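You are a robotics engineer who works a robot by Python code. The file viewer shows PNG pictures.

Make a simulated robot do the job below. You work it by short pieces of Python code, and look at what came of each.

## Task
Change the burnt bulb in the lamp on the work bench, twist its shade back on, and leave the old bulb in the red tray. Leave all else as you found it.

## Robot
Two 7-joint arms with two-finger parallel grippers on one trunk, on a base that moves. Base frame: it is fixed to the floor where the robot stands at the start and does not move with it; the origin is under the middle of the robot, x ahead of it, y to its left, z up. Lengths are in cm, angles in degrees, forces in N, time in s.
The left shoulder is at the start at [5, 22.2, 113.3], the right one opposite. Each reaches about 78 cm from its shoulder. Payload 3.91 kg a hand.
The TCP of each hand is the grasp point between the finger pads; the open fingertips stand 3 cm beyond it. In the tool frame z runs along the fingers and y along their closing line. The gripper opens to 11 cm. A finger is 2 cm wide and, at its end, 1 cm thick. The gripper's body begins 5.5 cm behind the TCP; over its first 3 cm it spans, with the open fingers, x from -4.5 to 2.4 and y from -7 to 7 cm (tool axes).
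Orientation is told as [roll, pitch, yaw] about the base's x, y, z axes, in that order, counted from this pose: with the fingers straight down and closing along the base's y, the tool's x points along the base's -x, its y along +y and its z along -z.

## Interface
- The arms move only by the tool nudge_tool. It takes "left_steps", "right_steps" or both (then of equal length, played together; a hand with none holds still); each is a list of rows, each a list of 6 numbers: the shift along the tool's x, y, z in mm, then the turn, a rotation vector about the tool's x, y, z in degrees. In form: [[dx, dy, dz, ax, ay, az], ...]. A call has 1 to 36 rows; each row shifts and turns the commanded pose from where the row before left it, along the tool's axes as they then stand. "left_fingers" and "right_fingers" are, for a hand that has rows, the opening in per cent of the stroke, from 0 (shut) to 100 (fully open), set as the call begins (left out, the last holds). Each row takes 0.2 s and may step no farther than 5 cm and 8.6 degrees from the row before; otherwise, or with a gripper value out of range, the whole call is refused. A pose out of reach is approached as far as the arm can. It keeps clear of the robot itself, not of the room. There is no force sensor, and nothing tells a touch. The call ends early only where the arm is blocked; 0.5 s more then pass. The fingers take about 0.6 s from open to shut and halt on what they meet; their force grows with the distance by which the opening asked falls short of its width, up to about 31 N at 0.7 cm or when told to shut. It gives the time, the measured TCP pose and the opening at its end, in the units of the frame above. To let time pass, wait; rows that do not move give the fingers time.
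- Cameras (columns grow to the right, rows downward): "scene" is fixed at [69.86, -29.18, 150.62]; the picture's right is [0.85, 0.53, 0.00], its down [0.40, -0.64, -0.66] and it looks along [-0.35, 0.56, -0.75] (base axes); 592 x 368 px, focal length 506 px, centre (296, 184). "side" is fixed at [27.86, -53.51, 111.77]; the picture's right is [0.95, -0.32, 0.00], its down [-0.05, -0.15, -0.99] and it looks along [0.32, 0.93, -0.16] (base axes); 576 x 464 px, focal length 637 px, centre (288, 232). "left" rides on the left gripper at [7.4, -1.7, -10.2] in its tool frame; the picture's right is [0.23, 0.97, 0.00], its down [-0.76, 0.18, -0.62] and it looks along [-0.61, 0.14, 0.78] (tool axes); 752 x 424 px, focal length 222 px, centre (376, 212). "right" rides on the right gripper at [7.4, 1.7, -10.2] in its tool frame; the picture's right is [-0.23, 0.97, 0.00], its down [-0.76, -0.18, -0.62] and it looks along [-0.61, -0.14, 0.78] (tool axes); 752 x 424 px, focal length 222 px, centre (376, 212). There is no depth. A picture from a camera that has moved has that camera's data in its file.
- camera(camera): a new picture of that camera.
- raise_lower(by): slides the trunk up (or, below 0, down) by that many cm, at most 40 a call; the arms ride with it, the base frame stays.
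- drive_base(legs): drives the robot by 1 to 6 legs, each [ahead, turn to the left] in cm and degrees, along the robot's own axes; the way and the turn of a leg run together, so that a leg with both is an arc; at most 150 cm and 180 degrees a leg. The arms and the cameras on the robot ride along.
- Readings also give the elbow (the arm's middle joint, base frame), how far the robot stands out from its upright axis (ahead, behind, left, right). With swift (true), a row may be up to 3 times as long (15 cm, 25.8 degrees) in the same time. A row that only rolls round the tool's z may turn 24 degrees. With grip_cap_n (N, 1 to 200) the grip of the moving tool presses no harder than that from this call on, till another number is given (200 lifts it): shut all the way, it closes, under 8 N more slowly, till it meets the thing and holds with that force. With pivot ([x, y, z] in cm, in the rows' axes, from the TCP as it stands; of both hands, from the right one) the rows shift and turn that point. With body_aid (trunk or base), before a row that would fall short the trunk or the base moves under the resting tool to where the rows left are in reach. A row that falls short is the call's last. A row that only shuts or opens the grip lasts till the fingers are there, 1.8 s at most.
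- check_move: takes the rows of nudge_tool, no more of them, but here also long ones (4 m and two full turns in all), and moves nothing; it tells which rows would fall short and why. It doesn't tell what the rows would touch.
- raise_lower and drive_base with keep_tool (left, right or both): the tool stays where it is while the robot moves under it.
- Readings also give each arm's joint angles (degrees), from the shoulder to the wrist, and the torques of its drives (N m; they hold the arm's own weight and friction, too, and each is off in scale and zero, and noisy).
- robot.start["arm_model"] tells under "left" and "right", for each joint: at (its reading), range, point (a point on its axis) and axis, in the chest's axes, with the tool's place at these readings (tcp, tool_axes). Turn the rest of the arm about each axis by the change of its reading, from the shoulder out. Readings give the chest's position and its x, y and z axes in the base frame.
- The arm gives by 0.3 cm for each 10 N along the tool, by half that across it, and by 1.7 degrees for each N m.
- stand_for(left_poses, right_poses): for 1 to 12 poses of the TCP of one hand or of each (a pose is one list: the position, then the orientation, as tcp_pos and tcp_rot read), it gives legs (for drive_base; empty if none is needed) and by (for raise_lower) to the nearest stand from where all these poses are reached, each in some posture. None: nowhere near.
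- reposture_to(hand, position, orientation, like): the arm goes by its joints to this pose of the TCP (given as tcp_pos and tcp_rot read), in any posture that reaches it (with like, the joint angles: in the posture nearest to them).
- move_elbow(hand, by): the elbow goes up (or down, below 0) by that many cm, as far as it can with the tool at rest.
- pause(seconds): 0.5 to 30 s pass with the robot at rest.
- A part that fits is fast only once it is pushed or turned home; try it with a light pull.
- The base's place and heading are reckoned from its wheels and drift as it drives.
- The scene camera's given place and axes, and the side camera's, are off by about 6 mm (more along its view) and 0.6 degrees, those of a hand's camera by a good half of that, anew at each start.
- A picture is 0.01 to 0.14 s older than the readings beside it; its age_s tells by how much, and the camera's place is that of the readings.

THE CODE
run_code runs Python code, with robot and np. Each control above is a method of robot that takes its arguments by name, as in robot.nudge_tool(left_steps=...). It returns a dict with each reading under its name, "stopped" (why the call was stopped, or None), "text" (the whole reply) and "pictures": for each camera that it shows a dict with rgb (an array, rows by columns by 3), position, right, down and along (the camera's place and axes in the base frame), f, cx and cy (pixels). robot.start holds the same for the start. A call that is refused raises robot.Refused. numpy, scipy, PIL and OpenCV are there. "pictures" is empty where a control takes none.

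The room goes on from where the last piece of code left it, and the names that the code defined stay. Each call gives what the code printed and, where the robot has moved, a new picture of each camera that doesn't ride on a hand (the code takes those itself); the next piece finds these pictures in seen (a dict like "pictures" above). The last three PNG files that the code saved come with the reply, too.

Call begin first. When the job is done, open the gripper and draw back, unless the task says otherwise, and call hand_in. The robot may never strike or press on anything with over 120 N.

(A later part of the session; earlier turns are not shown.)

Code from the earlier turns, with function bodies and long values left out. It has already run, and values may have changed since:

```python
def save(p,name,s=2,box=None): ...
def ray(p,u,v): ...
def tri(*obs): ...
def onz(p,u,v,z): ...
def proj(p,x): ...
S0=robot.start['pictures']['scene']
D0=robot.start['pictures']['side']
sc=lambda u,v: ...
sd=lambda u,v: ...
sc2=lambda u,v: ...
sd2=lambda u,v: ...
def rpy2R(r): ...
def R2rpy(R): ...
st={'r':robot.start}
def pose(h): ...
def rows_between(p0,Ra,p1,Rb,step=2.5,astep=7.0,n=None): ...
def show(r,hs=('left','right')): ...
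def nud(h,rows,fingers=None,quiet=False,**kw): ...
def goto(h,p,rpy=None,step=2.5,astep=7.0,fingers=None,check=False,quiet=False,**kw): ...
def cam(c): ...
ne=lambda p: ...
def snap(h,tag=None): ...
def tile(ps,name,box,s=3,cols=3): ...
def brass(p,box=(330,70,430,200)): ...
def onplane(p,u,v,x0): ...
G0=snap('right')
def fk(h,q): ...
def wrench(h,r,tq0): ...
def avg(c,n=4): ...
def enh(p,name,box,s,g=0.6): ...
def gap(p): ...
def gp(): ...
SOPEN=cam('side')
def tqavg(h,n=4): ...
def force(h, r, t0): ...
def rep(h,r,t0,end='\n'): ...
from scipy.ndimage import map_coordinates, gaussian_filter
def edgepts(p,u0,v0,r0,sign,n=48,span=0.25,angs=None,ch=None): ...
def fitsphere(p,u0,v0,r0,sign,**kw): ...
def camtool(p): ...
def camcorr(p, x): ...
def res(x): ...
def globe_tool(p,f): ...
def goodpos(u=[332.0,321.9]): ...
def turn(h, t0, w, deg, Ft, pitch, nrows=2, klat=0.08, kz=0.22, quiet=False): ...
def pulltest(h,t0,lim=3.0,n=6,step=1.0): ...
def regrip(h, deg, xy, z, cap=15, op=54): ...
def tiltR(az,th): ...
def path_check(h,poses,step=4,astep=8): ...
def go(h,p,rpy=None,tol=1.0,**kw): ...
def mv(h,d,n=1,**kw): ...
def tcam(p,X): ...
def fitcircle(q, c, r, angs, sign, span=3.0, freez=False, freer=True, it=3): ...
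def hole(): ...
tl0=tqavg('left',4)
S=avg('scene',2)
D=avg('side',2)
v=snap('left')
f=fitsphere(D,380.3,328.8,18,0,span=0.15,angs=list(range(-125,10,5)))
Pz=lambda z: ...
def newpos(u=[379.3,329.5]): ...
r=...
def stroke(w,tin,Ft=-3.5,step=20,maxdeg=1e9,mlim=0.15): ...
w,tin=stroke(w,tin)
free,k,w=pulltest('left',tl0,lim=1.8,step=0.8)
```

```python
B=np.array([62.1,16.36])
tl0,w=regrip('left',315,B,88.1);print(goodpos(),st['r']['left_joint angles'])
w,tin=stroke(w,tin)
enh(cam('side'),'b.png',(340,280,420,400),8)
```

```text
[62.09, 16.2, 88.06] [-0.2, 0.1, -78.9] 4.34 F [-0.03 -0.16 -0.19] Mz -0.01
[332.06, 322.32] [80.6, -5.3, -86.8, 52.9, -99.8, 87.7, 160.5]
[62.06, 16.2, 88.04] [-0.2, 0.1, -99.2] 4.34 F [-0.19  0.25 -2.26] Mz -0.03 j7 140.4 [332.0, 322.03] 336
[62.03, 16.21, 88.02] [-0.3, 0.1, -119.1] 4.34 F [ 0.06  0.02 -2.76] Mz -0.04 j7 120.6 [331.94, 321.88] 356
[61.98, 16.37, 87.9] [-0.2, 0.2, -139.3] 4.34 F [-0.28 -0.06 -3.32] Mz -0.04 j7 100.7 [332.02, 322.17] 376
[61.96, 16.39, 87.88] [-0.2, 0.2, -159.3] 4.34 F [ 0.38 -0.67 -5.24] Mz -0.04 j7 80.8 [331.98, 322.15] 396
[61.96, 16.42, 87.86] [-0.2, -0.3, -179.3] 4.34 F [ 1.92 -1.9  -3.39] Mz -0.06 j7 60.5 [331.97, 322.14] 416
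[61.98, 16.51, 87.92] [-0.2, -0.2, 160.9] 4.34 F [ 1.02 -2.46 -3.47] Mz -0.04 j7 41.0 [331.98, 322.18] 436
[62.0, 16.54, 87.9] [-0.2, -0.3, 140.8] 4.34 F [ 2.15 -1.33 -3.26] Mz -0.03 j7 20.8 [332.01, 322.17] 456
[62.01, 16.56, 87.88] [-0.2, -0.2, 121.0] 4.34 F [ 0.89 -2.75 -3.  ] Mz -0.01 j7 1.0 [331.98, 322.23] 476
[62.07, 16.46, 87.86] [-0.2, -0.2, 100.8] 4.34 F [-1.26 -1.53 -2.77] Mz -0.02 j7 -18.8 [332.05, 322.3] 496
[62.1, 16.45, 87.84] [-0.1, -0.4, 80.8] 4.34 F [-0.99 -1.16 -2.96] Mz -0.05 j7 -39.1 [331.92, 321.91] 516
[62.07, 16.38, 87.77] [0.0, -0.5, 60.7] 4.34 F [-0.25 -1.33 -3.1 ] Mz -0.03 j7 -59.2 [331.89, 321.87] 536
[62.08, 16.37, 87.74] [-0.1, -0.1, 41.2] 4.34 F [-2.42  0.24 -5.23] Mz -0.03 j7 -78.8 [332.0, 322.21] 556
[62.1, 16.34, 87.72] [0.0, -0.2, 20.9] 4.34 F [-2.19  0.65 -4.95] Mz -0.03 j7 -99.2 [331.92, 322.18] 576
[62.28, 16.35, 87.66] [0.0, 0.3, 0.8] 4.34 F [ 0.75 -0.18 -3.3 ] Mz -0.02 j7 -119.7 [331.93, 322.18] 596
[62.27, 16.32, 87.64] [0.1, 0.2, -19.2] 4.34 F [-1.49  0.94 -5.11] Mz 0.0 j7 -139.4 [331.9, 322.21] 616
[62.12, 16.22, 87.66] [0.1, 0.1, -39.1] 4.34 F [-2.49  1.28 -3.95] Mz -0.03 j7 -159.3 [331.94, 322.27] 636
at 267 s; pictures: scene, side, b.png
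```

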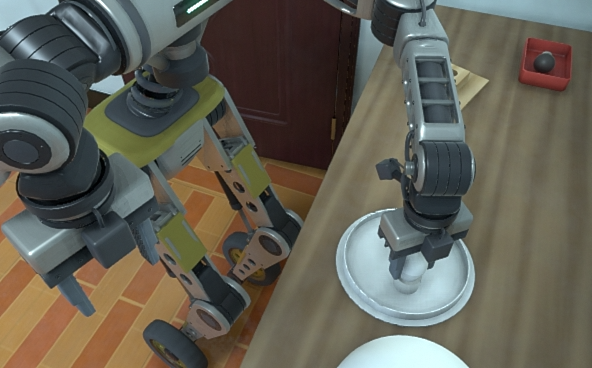

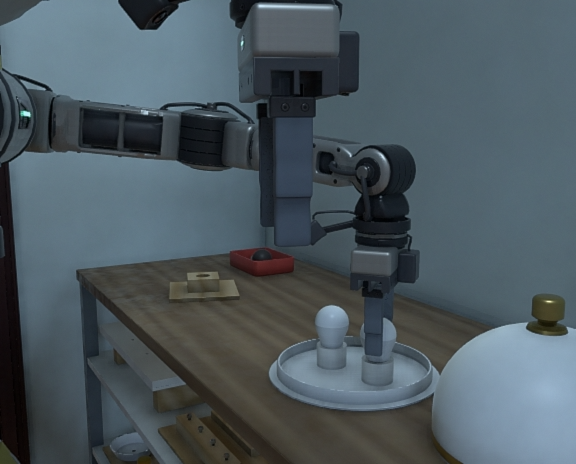

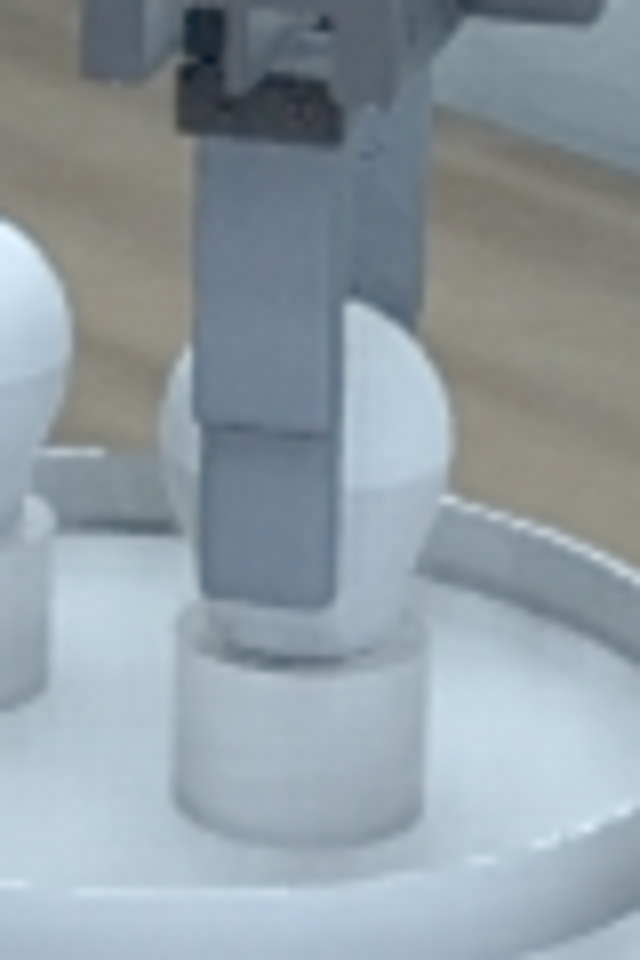

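```python
tl0,w=regrip('left',200,B,87.7);print(goodpos(),st['r']['left_joint angles'])
r,w=turn('left',tl0,w,0,-7,3.6,1);print()
for i in range(30):
    step=10 if abs(w[5])<0.08 else 3
    r,w=turn('left',tl0,w,-step,-8,3.6);tin+=step;g=goodpos();print(g,tin)
    if abs(g[0]-332)>1.2 or abs(w[5])>0.26: print('limit');break
enh(cam('side'),'b.png',(300,280,420,400),8)
```

```text
[62.15, 16.36, 87.59] [0.2, 0.2, 161.0] 4.4 F [-0.06  0.46  0.22] Mz 0.01
[331.88, 322.18] [82.0, -4.9, -90.2, 53.4, -96.7, 85.4, 40.9]
[62.15, 16.36, 87.59] [0.2, 0.1, 161.0] 4.4 F [ 2.2   0.64 -2.47] Mz -0.05 j7 40.7 
[62.15, 16.35, 87.58] [0.3, 0.1, 151.1] 4.4 F [ 2.46  0.97 -4.38] Mz -0.03 j7 30.7 [331.9, 322.19] 646
[62.14, 16.34, 87.57] [0.2, 0.1, 141.2] 4.4 F [ 2.49  0.71 -6.83] Mz -0.04 j7 20.7 [331.92, 322.2] 656
[62.13, 16.33, 87.56] [0.2, 0.3, 131.1] 4.4 F [ 0.64  2.28 -8.41] Mz -0.05 j7 10.9 [331.92, 322.19] 666
[62.12, 16.32, 87.55] [0.2, 0.4, 121.3] 4.4 F [ 3.09  0.59 -6.6 ] Mz -0.06 j7 0.9 [331.92, 322.18] 676
[62.11, 16.31, 87.54] [0.3, 0.3, 111.3] 4.4 F [ 2.98  0.38 -6.77] Mz -0.02 j7 -9.1 [331.95, 322.18] 686
[62.11, 16.25, 87.7] [0.2, 0.3, 101.2] 4.4 F [ 2.92  0.68 -6.4 ] Mz -0.08 j7 -19.1 [332.02, 322.3] 696
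[62.1, 16.24, 87.69] [0.0, 0.4, 98.3] 4.4 F [ 1.08 -0.05 -7.83] Mz -0.1 j7 -21.9 [332.03, 322.23] 699
[62.11, 16.23, 87.68] [0.4, 0.1, 95.2] 4.38 F [ 3.06  0.13 -7.94] Mz -0.08 j7 -25.4 [332.05, 322.2] 702
[62.1, 16.23, 87.67] [0.2, 0.1, 92.2] 4.38 F [ 2.67  0.45 -6.11] Mz -0.13 j7 -28.2 [332.05, 322.2] 705
[62.1, 16.23, 87.66] [0.1, 0.3, 89.7] 4.38 F [ 2.2  -0.1  -8.98] Mz -0.16 j7 -30.8 [331.99, 322.04] 708
[62.09, 16.23, 87.65] [0.1, 0.3, 86.4] 4.38 F [ 2.92  0.75 -5.85] Mz -0.17 j7 -34.0 [331.92, 321.81] 711
[62.1, 16.36, 87.53] [-0.5, 0.0, 83.6] 4.41 F [ 0.1   0.66 -7.66] Mz -0.19 j7 -36.1 [331.93, 321.79] 714
[62.06, 16.31, 87.41] [-0.4, 0.0, 80.4] 4.36 F [ 0.79  0.85 -8.09] Mz -0.15 j7 -39.5 [331.93, 321.77] 717
[62.06, 16.33, 87.36] [-0.3, 0.3, 77.2] 4.36 F [ 1.16  0.29 -6.17] Mz -0.14 j7 -42.8 [331.93, 321.81] 720
[61.94, 16.34, 87.37] [-0.2, 0.0, 74.5] 4.31 F [ 0.2  -0.85 -6.27] Mz -0.1 j7 -45.4 [331.93, 321.79] 723
[61.93, 16.34, 87.35] [-0.2, 0.2, 71.9] 4.27 F [-0.59 -0.61 -7.05] Mz -0.22 j7 -48.3 [332.02, 322.11] 726
[61.93, 16.35, 87.34] [-0.2, -0.1, 68.6] 4.27 F [-0.6  -0.37 -6.52] Mz -0.23 j7 -51.2 [332.04, 322.16] 729
[61.93, 16.35, 87.33] [-0.3, 0.2, 65.6] 4.27 F [ 0.18 -0.45 -6.31] Mz -0.19 j7 -54.4 [332.05, 322.17] 732
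[62.06, 16.26, 87.42] [-0.4, 0.0, 62.7] 4.27 F [-1.55  0.56 -8.8 ] Mz -0.24 j7 -57.1 [332.01, 322.11] 735
[62.06, 16.24, 87.38] [-0.1, 0.0, 60.3] 4.28 F [-0.53  0.28 -4.77] Mz -0.43 j7 -59.8 [331.92, 321.79] 738
limit
at 289 s; pictures: scene, side, b.png
```

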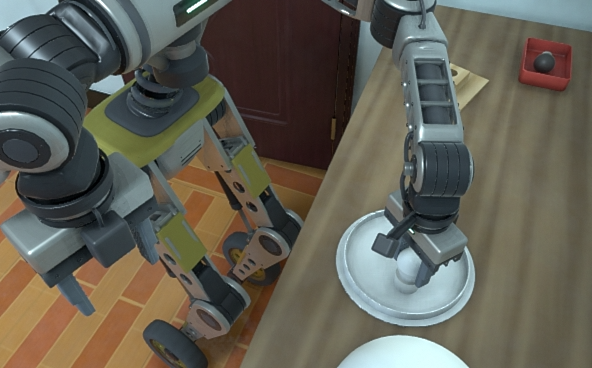

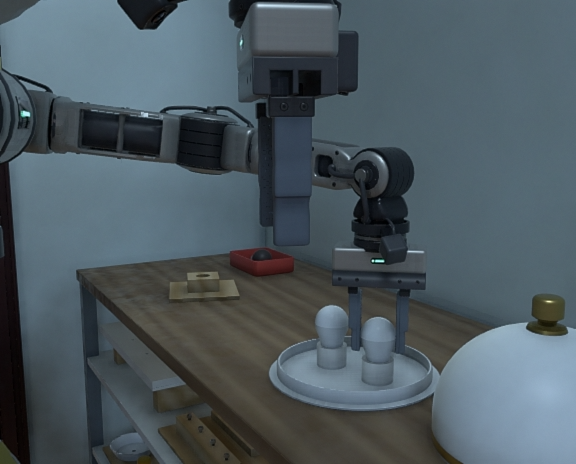

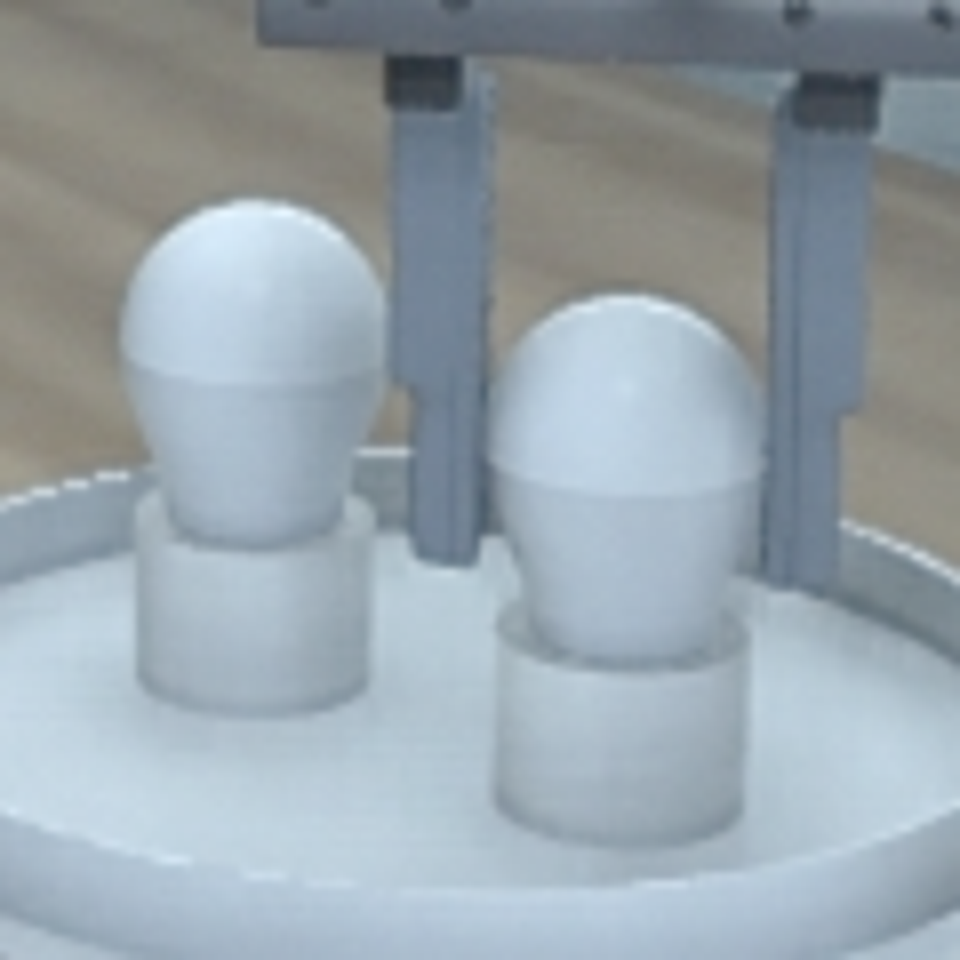

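```python
r=nud('left',[[0,0,0,0,0,0]]*3,fingers=54,quiet=True)
r=nud('left',[[0,0,-10,0,0,0]]*10)
go('left',[52,45,104],[0,0,40],step=2.5,fingers=100)
Dn=avg('side',3);Sn=cam('scene')
A=np.arange(185,356,5)
print('new',fitsphere(Dn,378,335.3,17.8,0,span=0.15,angs=A),'old',fitsphere(SOPEN,378,335.3,17.8,0,span=0.15,angs=A))
tile([SOPEN,cam('side')],'a.png',(300,290,420,400),6,2)
```

```text
t 292.7 stopped None
  left [62.06, 16.39, 96.85] [0.0, 0.0, 59.2] w 5.92 q [92.1, -4.2, -87.8, 55.5, -89.4, 92.7, -59.8] tq [22.96, 0.42, 3.71, 0.26, 0.04, 0.1, 0.0] el [46.06, 40.3, 114.66]
t 295.8 stopped None
  left [52.26, 45.12, 103.99] [0.0, -0.2, 39.4] w 10.96 q [96.3, 54.3, -78.8, 110.8, -80.7, 103.9, -81.2] tq [15.97, -1.07, 3.99, -0.94, 0.03, 0.12, 0.0] el [36.37, 67.95, 115.44]
new (np.float64(378.2307589533357), np.float64(335.11384274620855), np.float64(0.027553572923920862), 0.07726342140436893) old (np.float64(377.73934128621573), np.float64(336.0568738324063), np.float64(0.027208886152030633), 0.2581335307092511)
at 296 s; pictures: scene, side, a.png
```

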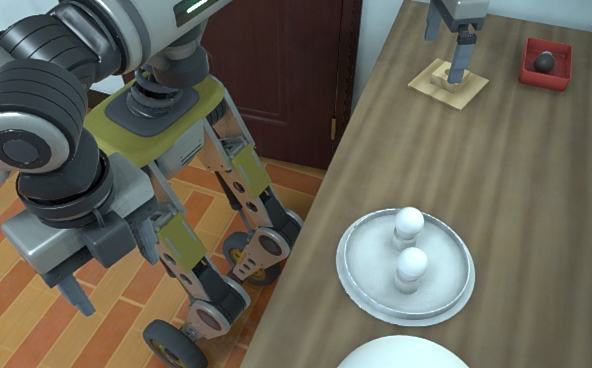

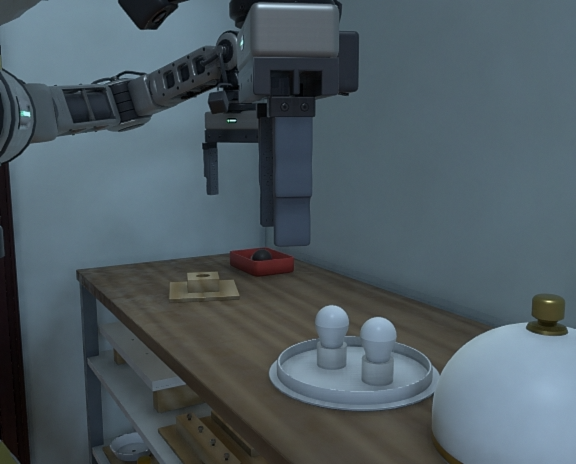

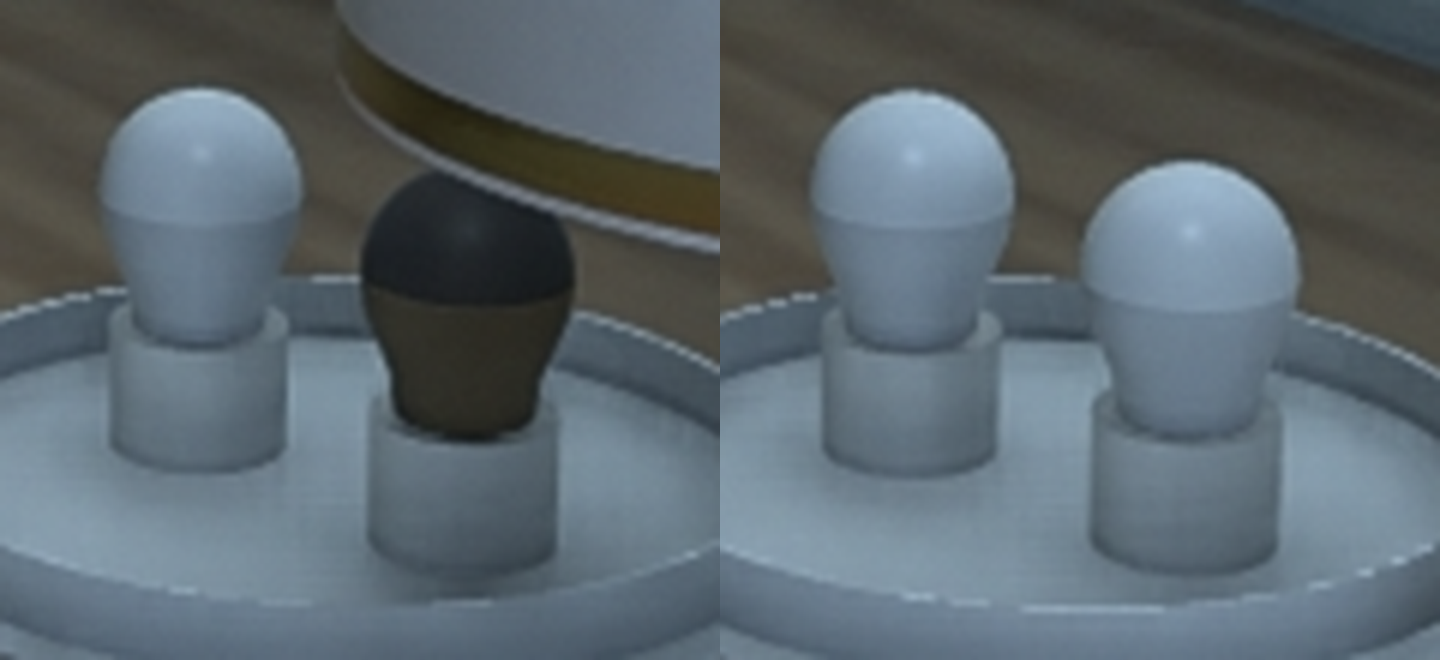

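```python
go('right',[52,3,106],[0,0,-20],step=2.5,fingers=100)
go('right',[60.4,19.9,104],[0,0,-20],step=2.5)
r=go('right',[60.4,19.9,98],[0,0,-20],step=1.5)
VR=[snap('right')]
for i in range(3):
    r=nud('right',[[0,0,0,0,0,15]]*6,quiet=True);VR.append(snap('right'))
show(r,('right',))
tile(VR,'a.png',(226,0,526,280),2,2)
```

```text
t 298.1 stopped None
  right [51.78, 2.96, 106.24] [-0.1, 0.2, -20.0] w 11.02 q [130.8, 44.1, -118.5, 107.0, -62.3, 84.4, -107.0] tq [10.93, -1.75, 4.49, -3.43, -0.03, -0.2, -0.1] el [33.19, -18.57, 127.24]
t 300.1 stopped None
  right [60.47, 19.87, 103.9] [0.1, 0.1, -20.1] w 11.02 q [117.0, 9.3, -113.1, 73.4, -58.9, 81.7, -105.0] tq [14.39, 1.89, 4.15, -3.71, -0.03, -0.21, -0.04] el [42.66, -3.01, 125.82]
t 301.2 stopped None
  right [60.37, 20.0, 98.02] [0.2, 0.1, -20.1] w 11.02 q [112.5, 9.3, -116.9, 76.6, -62.0, 74.4, -103.1] tq [13.88, 1.82, 4.04, -3.4, -0.04, -0.19, -0.08] el [43.7, -2.6, 123.87]
t 306.3 stopped None
  right [60.55, 19.98, 97.85] [-0.1, 0.0, 69.9] w 11.02 q [121.0, 2.8, -132.0, 76.0, -46.0, 65.6, 160.0] tq [14.2, 1.7, 3.06, -4.89, 0.08, 0.0, -0.05] el [42.14, 0.37, 127.52]
at 306 s; pictures: scene, side, a.png
```

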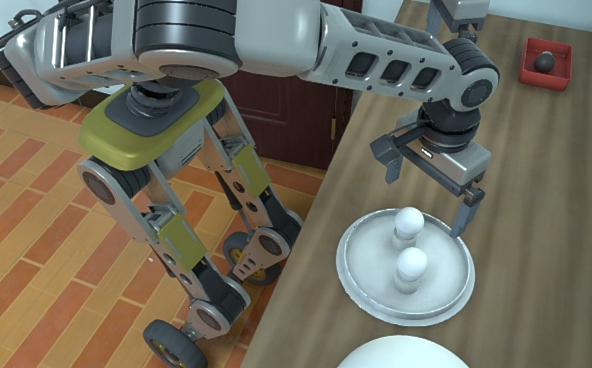

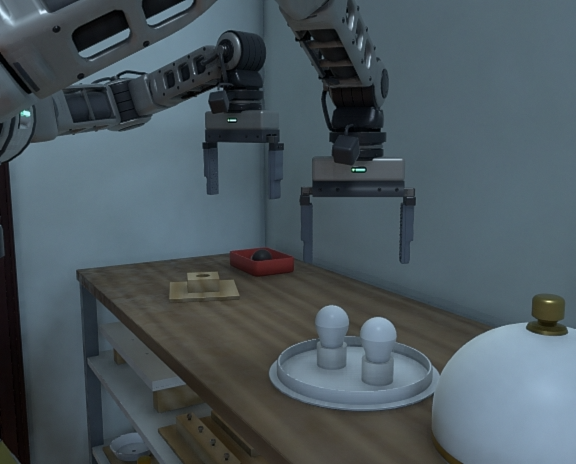

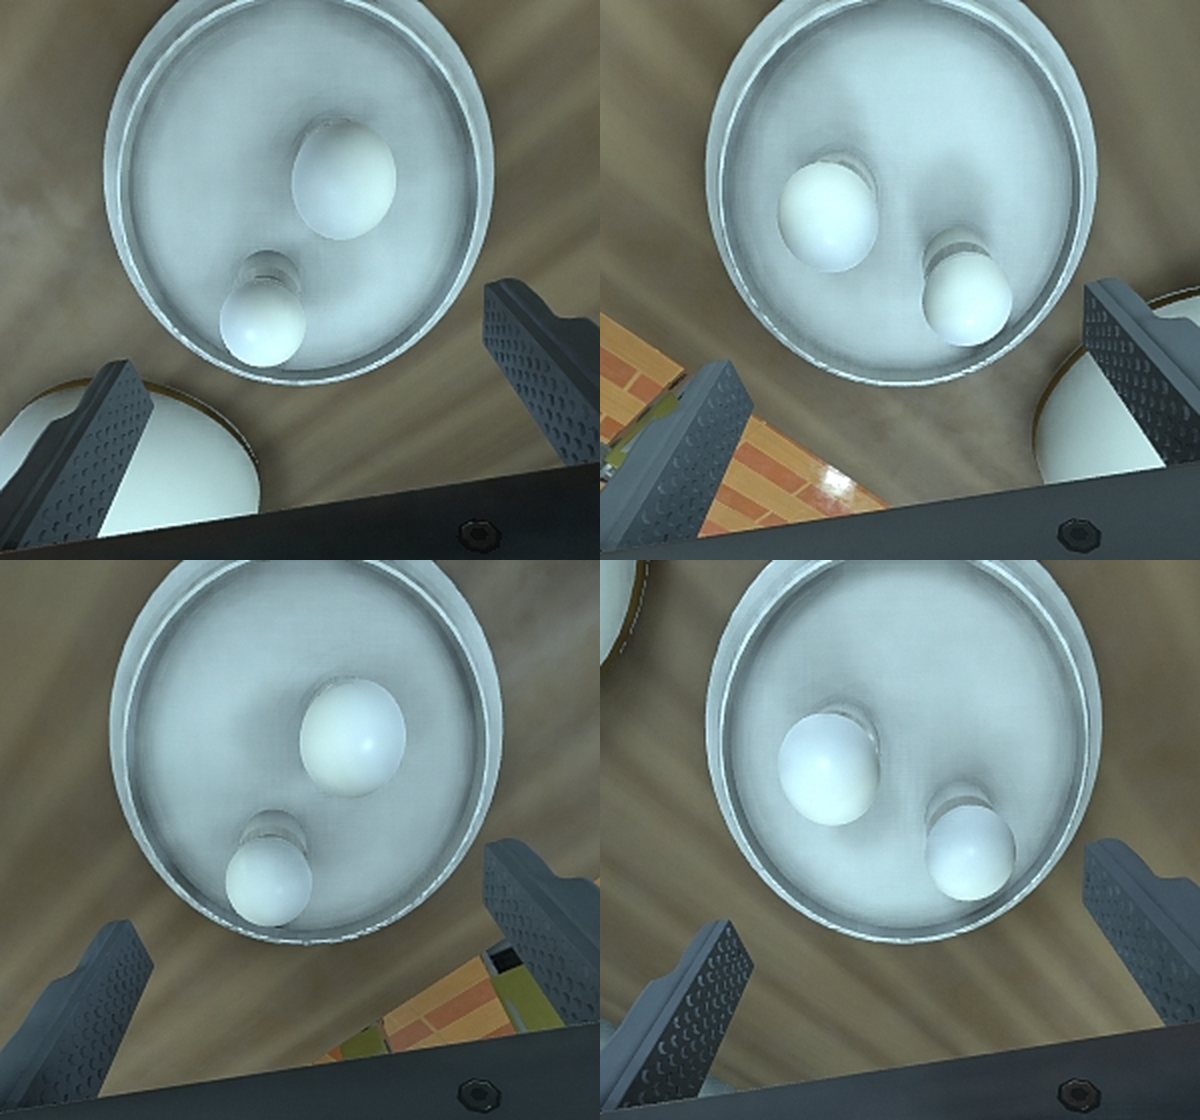

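```python
cs_=[]
for v in VR:
    yaw=R2rpy(v['R'])[2]
    angs=yaw+180+np.r_[np.arange(45,125,5),np.arange(-120,-40,5)]
    x,e=fitcircle(v,[60.4,19.9,80.3],11.05,angs,-1,span=6)
    print(x,e,v['tcp'],R2rpy(v['R']).round(1));cs_.append(x)
LC=np.mean(cs_,0);print(LC)
go('right',[60.4,19.9,104],[0,0,-60],step=2,astep=8)
print(goto('right',[70.3,-3.46,103],[0,0,-60],check=True))
r=go('right',[70.3,-3.46,103],[0,0,-60],step=2,fingers=60)
r=go('right',[70.3,-3.46,100.6],[0,0,-60],step=1)
VS=[snap('right')]
for i in range(2):
    r=nud('right',[[0,0,0,0,0,15]]*6,quiet=True);VS.append(snap('right'))
show(r,('right',))
tile(VS,'a.png',(270,20,490,260),2.2)
for v in VS:
    s,c=brass(v,(340,90,420,200));print(s,c,onz(v,c[0],c[1],92.9),v['tcp'])
```

```text
[60.306 20.191 80.3   11.254] 0.012 [60.37 20.   98.02] [  0.2   0.1 -20.1]
[60.593 20.07  80.3   11.249] 0.018 [60.48 19.85 97.92] [   0.     0.  -110.2]
[60.655 19.846 80.3   10.863] 0.057 [60.5  19.94 97.89] [1.000e-01 0.000e+00 1.601e+02]
[60.083 19.726 80.3   11.268] 0.012 [60.55 19.98 97.85] [-0.1  0.  69.9]
[60.40925 19.95825 80.3     11.1585 ]
t 307.5 stopped None
  right [60.56, 19.7, 99.21] [0.3, -0.1, 45.7] w 11.02 q [129.8, -5.2, -146.6, 75.7, -25.1, 60.2, 172.4] tq [12.83, 3.03, 1.63, -5.61, -0.03, 0.01, -0.1] el [39.58, 4.23, 131.0]
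Traceback (most recent call last):
  File "code54", line 9, in <module>
    go('right',[60.4,19.9,104],[0,0,-60],step=2,astep=8)
    ~~^^^^^^^^^^^^^^^^^^^^^^^^^^^^^^^^^^^^^^^^^^^^^^^^^^
  File "code39", line 6, in go
    if r['stopped'] or e>tol: raise RuntimeError('short by %.2f: %s'%(e,r['text'][:300]))
                              ^^^^^^^^^^^^^^^^^^^^^^^^^^^^^^^^^^^^^^^^^^^^^^^^^^^^^^^^^^^
RuntimeError: short by 4.80: time_s: 307.5
left_tcp_pos: [52.27, 45.11, 104.02]
left_tcp_rot: [0.2, -0.2, 39.7]
left_gripper_width: 10.96
left_joint angles: [96.3, 54.2, -78.9, 110.7, -80.8, 103.9, -81.1]
left_joint torques: [15.59, -0.41, 4.08, -0.59, 0.0, 0.05, -0.04]
left_elbow: [36.32, 67.75, 115.95]
right_tcp_pos: [60.56,
at 307 s; pictures: scene, side
```

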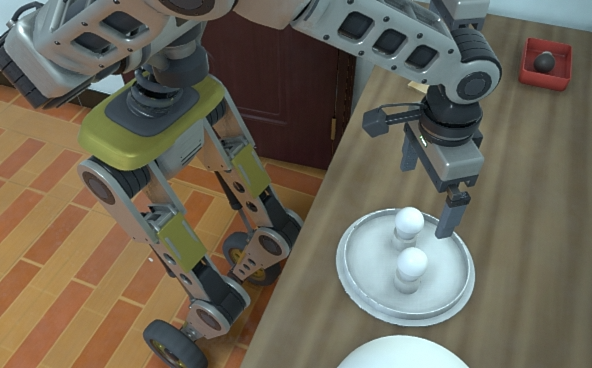

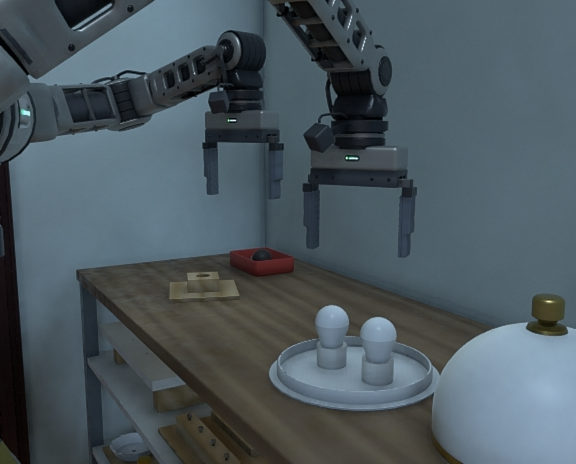

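```python
r=nud('right',[[0,0,-2.5,0,0,-254.3/17]]*17)
r=robot.move_elbow(hand='right',by=-12);st['r']=r;show(r,('right',))
print(goto('right',[70.3,-3.46,103],[0,0,-60],check=True))
r=go('right',[70.3,-3.46,103],[0,0,-60],step=2,fingers=60)
r=go('right',[70.3,-3.46,100.6],[0,0,-60],step=1)
VS=[snap('right')]
for i in range(2):
    r=nud('right',[[0,0,0,0,0,15]]*6,quiet=True);VS.append(snap('right'))
show(r,('right',))
tile(VS,'a.png',(270,20,490,260),2.2)
for v in VS:
    s,c=brass(v,(340,90,420,200));print(s,c,onz(v,c[0],c[1],92.9),v['tcp'])
```

```text
Traceback (most recent call last):
  File "code55", line 2, in <module>
    r=nud('right',[[0,0,-2.5,0,0,-254.3/17]]*17)
  File "code4", line 24, in nud
    r=robot.nudge_tool(**a,**kw);st['r']=r
Refused: row 1 steps farther than a row can; nothing moved
at 307 s; pictures: scene, side
```

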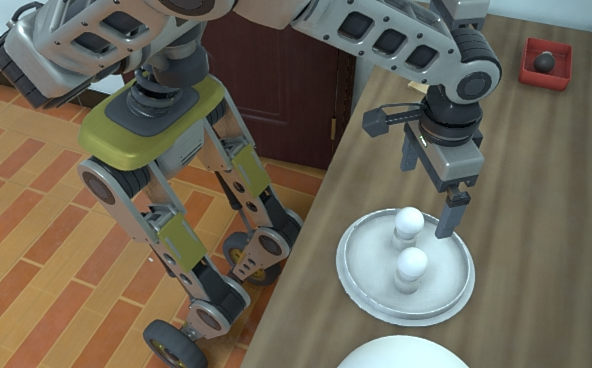

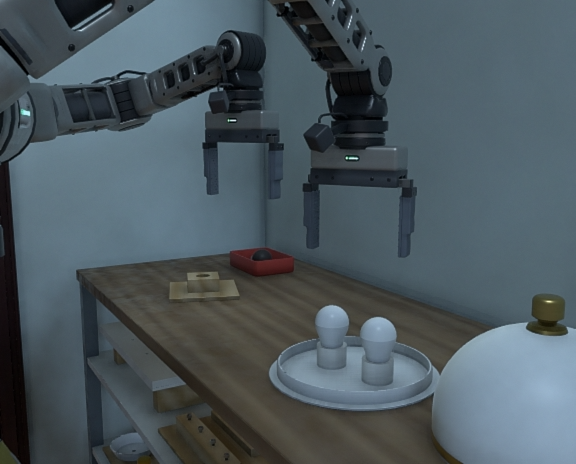

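```python
r=nud('right',[[0,0,0,0,0,-254.3/17]]*17+[[0,0,-15,0,0,0]]*3)
r=robot.move_elbow(hand='right',by=-12);st['r']=r;show(r,('right',))
print(goto('right',[70.3,-3.46,103],[0,0,-60],check=True))
r=go('right',[70.3,-3.46,103],[0,0,-60],step=2,fingers=60)
r=go('right',[70.3,-3.46,100.6],[0,0,-60],step=1)
VS=[snap('right')]
for i in range(2):
    r=nud('right',[[0,0,0,0,0,15]]*6,quiet=True);VS.append(snap('right'))
show(r,('right',))
tile(VS,'a.png',(270,20,490,260),2.2)
for v in VS:
    s,c=brass(v,(340,90,420,200));print(s,c,onz(v,c[0],c[1],92.9),v['tcp'])
```

```text
t 311.9 stopped None
  right [60.43, 20.01, 103.55] [0.3, 0.2, -60.0] w 11.02 q [110.0, 11.5, -102.2, 73.6, -68.8, 87.9, -61.7] tq [14.47, 1.73, 4.51, -3.38, 0.06, -0.05, -0.13] el [43.79, -3.85, 122.71]
t 313.5 stopped None
  right [60.45, 19.96, 103.51] [0.1, 0.2, -60.0] w 11.02 q [82.8, 7.9, -61.0, 74.1, -105.5, 114.2, -60.2] tq [15.02, -0.11, 3.86, 0.42, 0.14, -0.15, -0.04] el [45.35, -2.01, 111.37]
every row is in reach
t 316.6 stopped None
  right [70.35, -3.42, 103.19] [0.1, 0.3, -60.0] w 6.66 q [95.6, 25.9, -80.3, 46.2, -94.5, 102.3, -101.0] tq [16.35, 0.12, 3.22, -0.24, -0.02, -0.13, -0.04] el [43.31, -10.99, 116.17]
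t 317.7 stopped None
  right [70.21, -3.44, 100.61] [-0.1, -0.4, -60.1] w 6.66 q [92.8, 27.4, -80.9, 49.6, -95.3, 99.6, -99.3] tq [15.68, 0.56, 3.77, -0.36, 0.12, -0.18, -0.04] el [42.64, -11.56, 115.39]
t 321.0 stopped None
  right [70.29, -3.72, 100.72] [0.4, 0.2, 119.8] w 6.66 q [91.4, 26.8, -77.2, 48.7, -98.3, 101.3, 80.1] tq [15.97, 0.13, 3.52, -0.26, -0.04, -0.12, -0.06] el [42.99, -11.16, 114.43]
[ 357  119   45   56 1977] [379.43070309 146.17020738] [70.4 -3.  92.9] [ 70.21  -3.44 100.61]
[ 354  118   45   57 1610] [374.33850932 143.77701863] [70.82 -3.28 92.9 ] [ 70.23  -3.51 100.58]
[ 353  122   44   56 1791] [374.37046343 150.46426577] [70.44 -3.42 92.9 ] [ 70.29  -3.72 100.72]
at 321 s; pictures: scene, side, a.png
```

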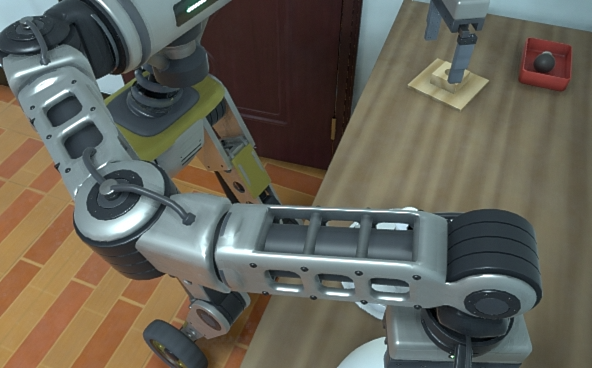

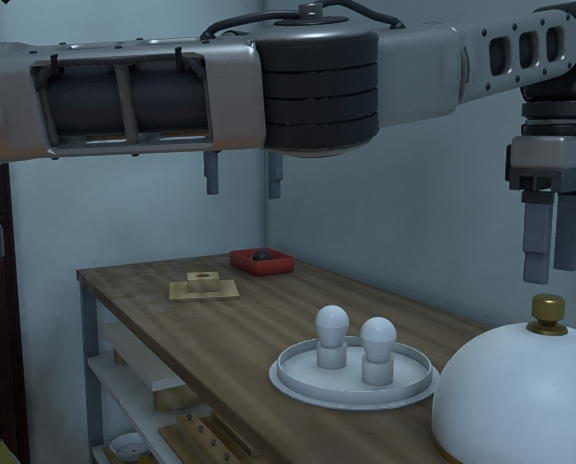

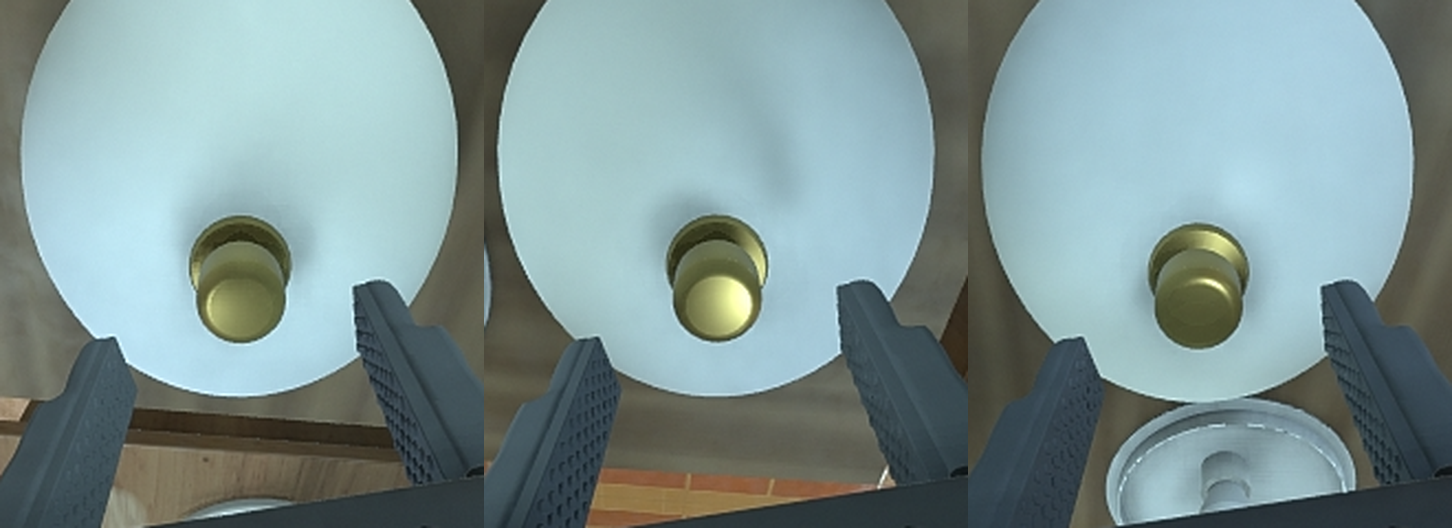

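```python
r=nud('right',[[0,0,0,0,0,-122/8]]*8,quiet=True)
r=go('right',[70.42,-3.3,98],[0,0,-2],step=1)
r=go('right',[70.42,-3.3,95.87],[0,0,-2],step=0.8)
v=snap('right');save(v,'a.png',4,(300,120,460,240))
t0=tqavg('right',3)
r=nud('right',[[0,0,0,0,0,0]]*6,fingers=0,grip_cap_n=30,quiet=True);rep('right',r,t0)
r=nud('right',[[0,0,-3,0,0,0]]*4,quiet=True);rep('right',r,t0)
G1=snap('right');tile([G0,G1],'b.png',(300,120,460,240),4,2)
r=go('right',[70.42,-3.3,108],[0,0,-2],step=1.2)
r=go('right',[60.42,19.98,108],[0,0,-2],step=2)
```

```text
t 326.7 stopped None
  right [70.44, -3.47, 97.78] [0.0, 0.0, -2.2] w 6.66 q [90.6, 27.6, -82.7, 49.7, -94.5, 96.2, -157.3] tq [15.83, 0.21, 3.51, -0.84, 0.03, -0.15, -0.06] el [42.99, -11.44, 114.14]
t 327.6 stopped None
  right [70.37, -3.26, 95.97] [-0.2, 0.1, -1.8] w 6.66 q [88.8, 27.8, -83.0, 50.4, -95.0, 94.3, -157.2] tq [16.23, 0.7, 3.72, -0.14, 0.01, -0.17, -0.06] el [43.05, -11.94, 113.27]
[70.38, -3.3, 95.94] [-0.1, 0.0, -1.8] 2.95 F [ 0.16 -0.53  0.44] Mz 0.04
[70.28, -3.18, 97.18] [-0.1, 0.0, -1.8] 2.95 F [-0.52  0.07  1.98] Mz -0.01
t 334.4 stopped None
  right [70.5, -3.29, 108.05] [-0.1, 0.0, -1.8] w 2.95 q [101.1, 22.6, -81.5, 39.9, -93.2, 106.0, -161.9] tq [17.46, -0.65, 3.15, -0.9, 0.05, -0.02, -0.11] el [43.29, -8.93, 119.2]
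t 337.4 stopped None
  right [60.66, 19.92, 107.92] [0.1, 0.1, -2.2] w 2.95 q [103.6, 10.4, -84.0, 68.8, -80.2, 102.5, -118.9] tq [15.21, 1.45, 5.17, -1.95, 0.09, -0.14, -0.12] el [44.7, -3.1, 120.06]
at 337 s; pictures: scene, side, a.png, b.png
```

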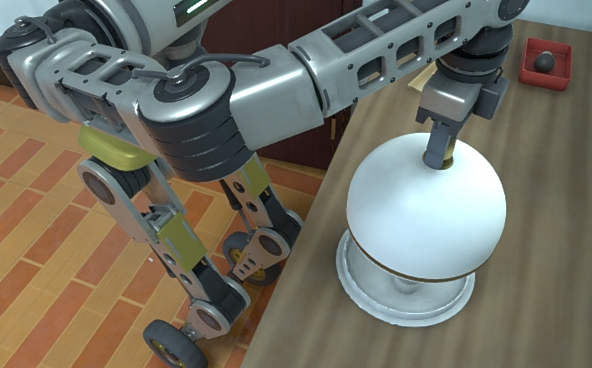

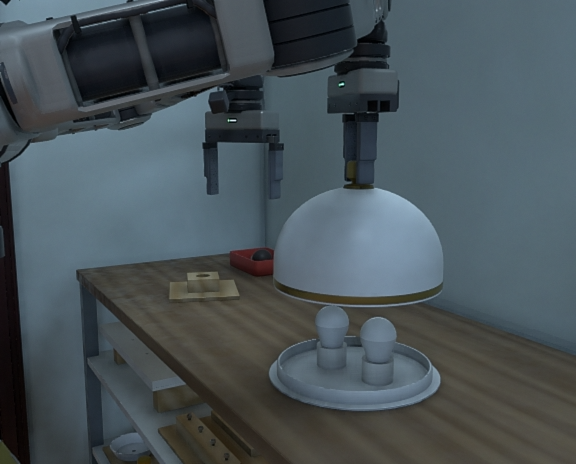

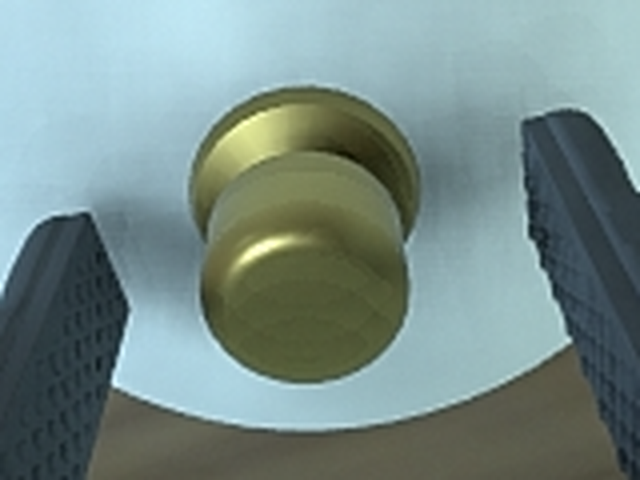

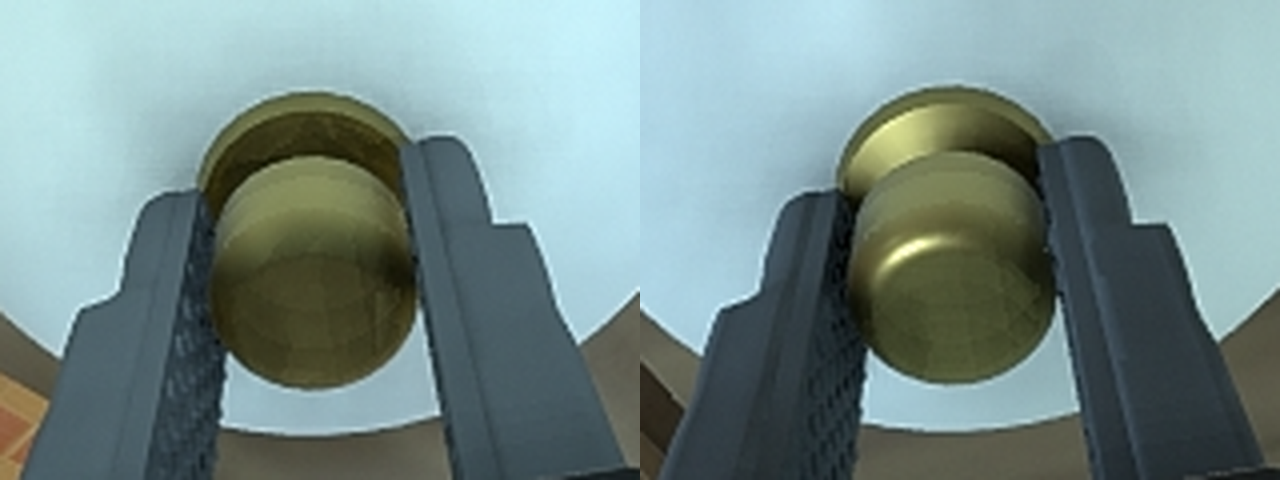

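```python
r=go('right',[60.42,19.98,103],[0,0,-2],step=1.2)
r=go('right',[60.42,19.98,99.1],[0,0,-2],step=0.8)
def align(zs,verbose=True):
    D=cam('side');S=cam('scene');out=[]
    for q,a0 in ((D,-115),(S,-80)):
        angs=a0+np.arange(-80,81,4)
        xb,eb=fitcircle(q,[61.4,18.2,80.2],11.2,angs,-1,span=3)
        # top edge of the brass band: white above, dark below
        xs,es=fitcircle(q,[61.4,18.2,zs],10.7,a0+np.arange(-60,61,3),-1,span=4)
        if verbose: print('plate',xb,eb,'band',xs,es,'diff',(xs-xb)[:2].round(2))
        out.append((xs-xb)[:2])
    return out,D,S
# reference: the shade as it was at the start
for q,a0 in ((D0,-115),(S0,-80)):
    print('ref',fitcircle(q,[61.3,18.2,80.2],11.2,a0+np.arange(-80,81,4),-1,span=2),fitcircle(q,[61.3,18.2,81.6],10.7,a0+np.arange(-60,61,3),-1,span=3))
o,D,S=align(81.6+r['right_tcp_pos'][2]-96.35)
enh(D,'a.png',(260,320,450,425),6);save(S,'b.png',6,(325,200,495,340))
```

```text
t 338.9 stopped None
  right [60.17, 19.94, 103.04] [0.1, 0.1, -2.2] w 2.95 q [98.9, 12.6, -86.1, 74.7, -83.0, 97.9, -116.2] tq [15.43, 0.29, 5.3, -1.47, 0.05, -0.16, -0.05] el [44.63, -4.23, 117.98]
t 340.3 stopped None
  right [60.6, 20.19, 99.25] [0.1, 0.1, -2.2] w 2.95 q [95.2, 12.4, -88.1, 74.7, -85.8, 94.2, -116.6] tq [15.4, 0.02, 5.33, -1.72, 0.03, -0.14, -0.1] el [45.17, -4.28, 115.93]
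ref (array([61.4  , 18.495, 80.2  , 10.965]), 0.024) (array([61.422, 18.589, 81.6  , 10.62 ]), 0.017)
ref (array([61.346, 18.277, 80.2  , 11.149]), 0.026) (array([61.406, 18.128, 81.6  , 10.637]), 0.016)
plate [61.368 18.373 80.2   10.93 ] 0.039 band [61.792 18.993 84.5   10.723] 0.02 diff [0.42 0.62]
plate [61.36  18.203 80.2   11.159] 0.016 band [61.662 18.465 84.5   10.695] 0.013 diff [0.3  0.26]
at 340 s; pictures: scene, side, a.png, b.png
```

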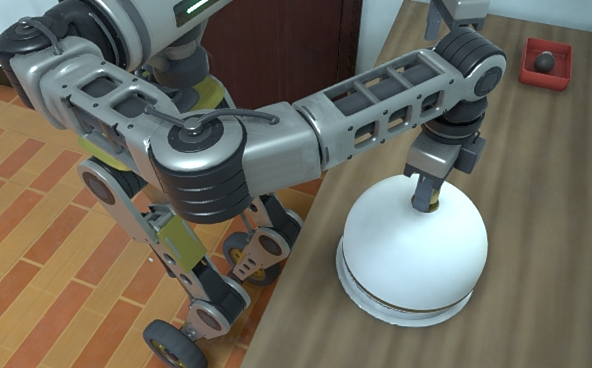

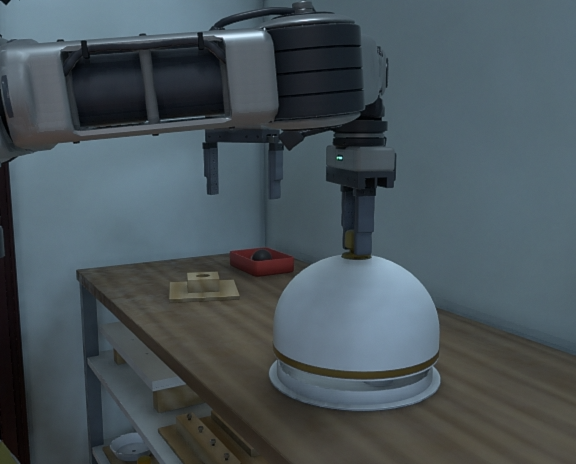

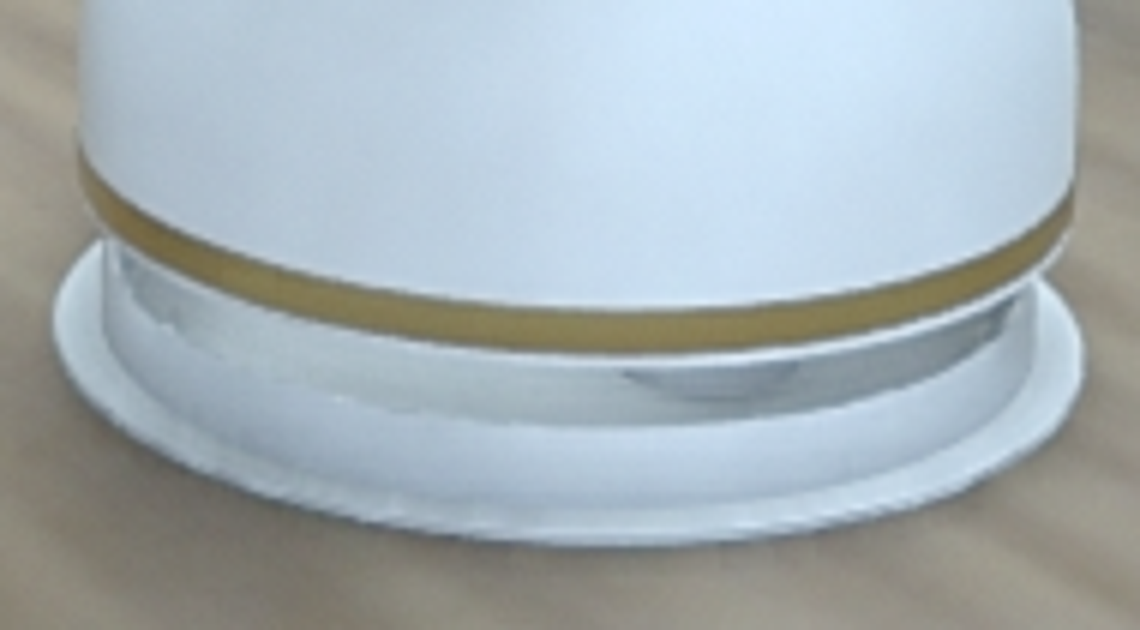

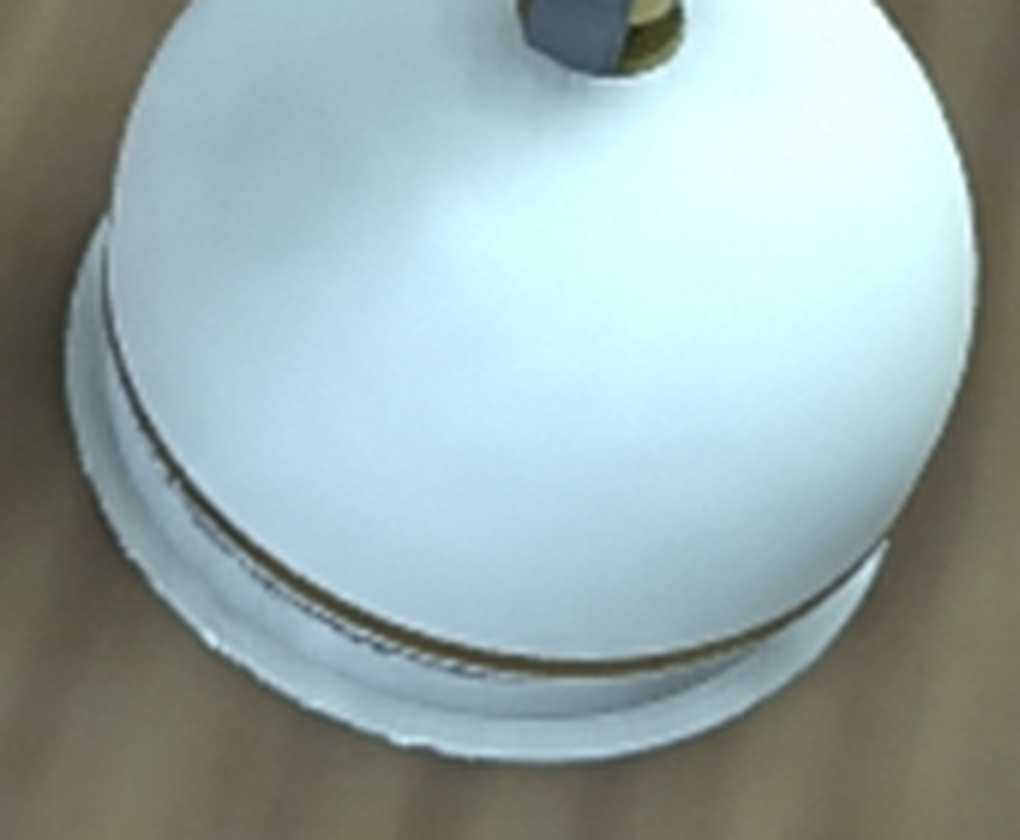

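```python
r=mv('right',[-0.26,-0.3,-0.5],n=2);show(r,('right',))
o,D,S=align(81.6+r['right_tcp_pos'][2]-96.35)
d=-(np.array(o[1])-np.array([0.06,-0.15]));print(d)
if np.linalg.norm(d)>0.12 and np.linalg.norm(d)<0.6:
    r=mv('right',[d[0]*0.8,d[1]*0.8,0]);o,D,S=align(81.6+r['right_tcp_pos'][2]-96.35)
tr0=tqavg('right',4)
for i in range(14):
    r=mv('right',[0,0,-0.2]);w=rep('right',r,tr0,end=' ');print(gp())
    if w[2]<-4: break
enh(cam('side'),'a.png',(260,320,450,425),6)
```

```text
t 341.0 stopped None
  right [60.37, 19.74, 98.71] [0.1, 0.1, -2.1] w 2.95 q [94.6, 13.4, -88.4, 76.4, -86.1, 93.6, -116.0] tq [15.38, 0.74, 5.3, -1.33, 0.03, -0.11, -0.06] el [45.16, -4.41, 115.64]
plate [61.378 18.372 80.2   10.931] 0.037 band [61.387 18.436 83.96  10.596] 0.021 diff [0.01 0.06]
plate [61.365 18.201 80.2   11.159] 0.015 band [61.361 18.133 83.96  10.716] 0.017 diff [-0.   -0.07]
[ 0.064 -0.082]
[60.4, 19.71, 98.48] [0.1, 0.2, -2.2] 2.95 F [-0.4   0.01 -0.75] Mz -0.01 [388.9, 392.17, 402.27]
[60.45, 19.77, 98.37] [0.1, 0.2, -2.2] 2.95 F [-0.4   0.11 -0.72] Mz -0.02 [390.14, 392.0, 402.39]
[60.45, 19.74, 98.15] [0.1, 0.2, -2.2] 2.95 F [ 1.09  0.47 -0.28] Mz 0.02 [392.16, 394.0, 402.17]
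[60.54, 19.84, 97.94] [0.0, 0.2, -2.2] 2.95 F [-0.8  -0.18 -0.73] Mz -0.0 [394.32, 398.29, 410.88]
[60.29, 19.87, 97.64] [0.0, 0.2, -2.2] 2.95 F [ 0.15  0.59 -1.  ] Mz 0.01 None
[60.33, 19.84, 97.36] [0.1, 0.2, -2.2] 2.95 F [-0.63 -0.04 -0.41] Mz -0.02 [388.22, 395.99, 409.51]
[60.35, 19.7, 97.19] [0.1, 0.2, -2.2] 2.95 F [-0.49  0.77 -0.25] Mz -0.02 [390.17, 397.89, 410.9]
[60.43, 19.6, 97.03] [0.1, 0.2, -2.2] 2.95 F [-0.51  0.24 -0.75] Mz -0.0 [391.7, 399.56, 410.91]
[60.27, 19.67, 96.81] [0.1, 0.2, -2.2] 2.95 F [-0.61  0.04 -0.65] Mz -0.01 [393.14, 400.86, 410.92]
[60.39, 19.84, 96.62] [0.0, 0.3, -2.2] 2.95 F [-2.15 -0.27  0.25] Mz -0.01 [395.01, 402.72, 410.94]
[60.39, 19.84, 96.61] [0.0, 0.3, -2.2] 2.95 F [-1.68  0.76 -2.74] Mz -0.04 [395.04, 402.71, 410.95]
[60.39, 19.84, 96.61] [0.0, 0.2, -2.2] 2.95 F [-2.26 -0.04 -7.77] Mz 0.01 [395.04, 402.73, 410.96]
at 349 s; pictures: scene, side, a.png
```

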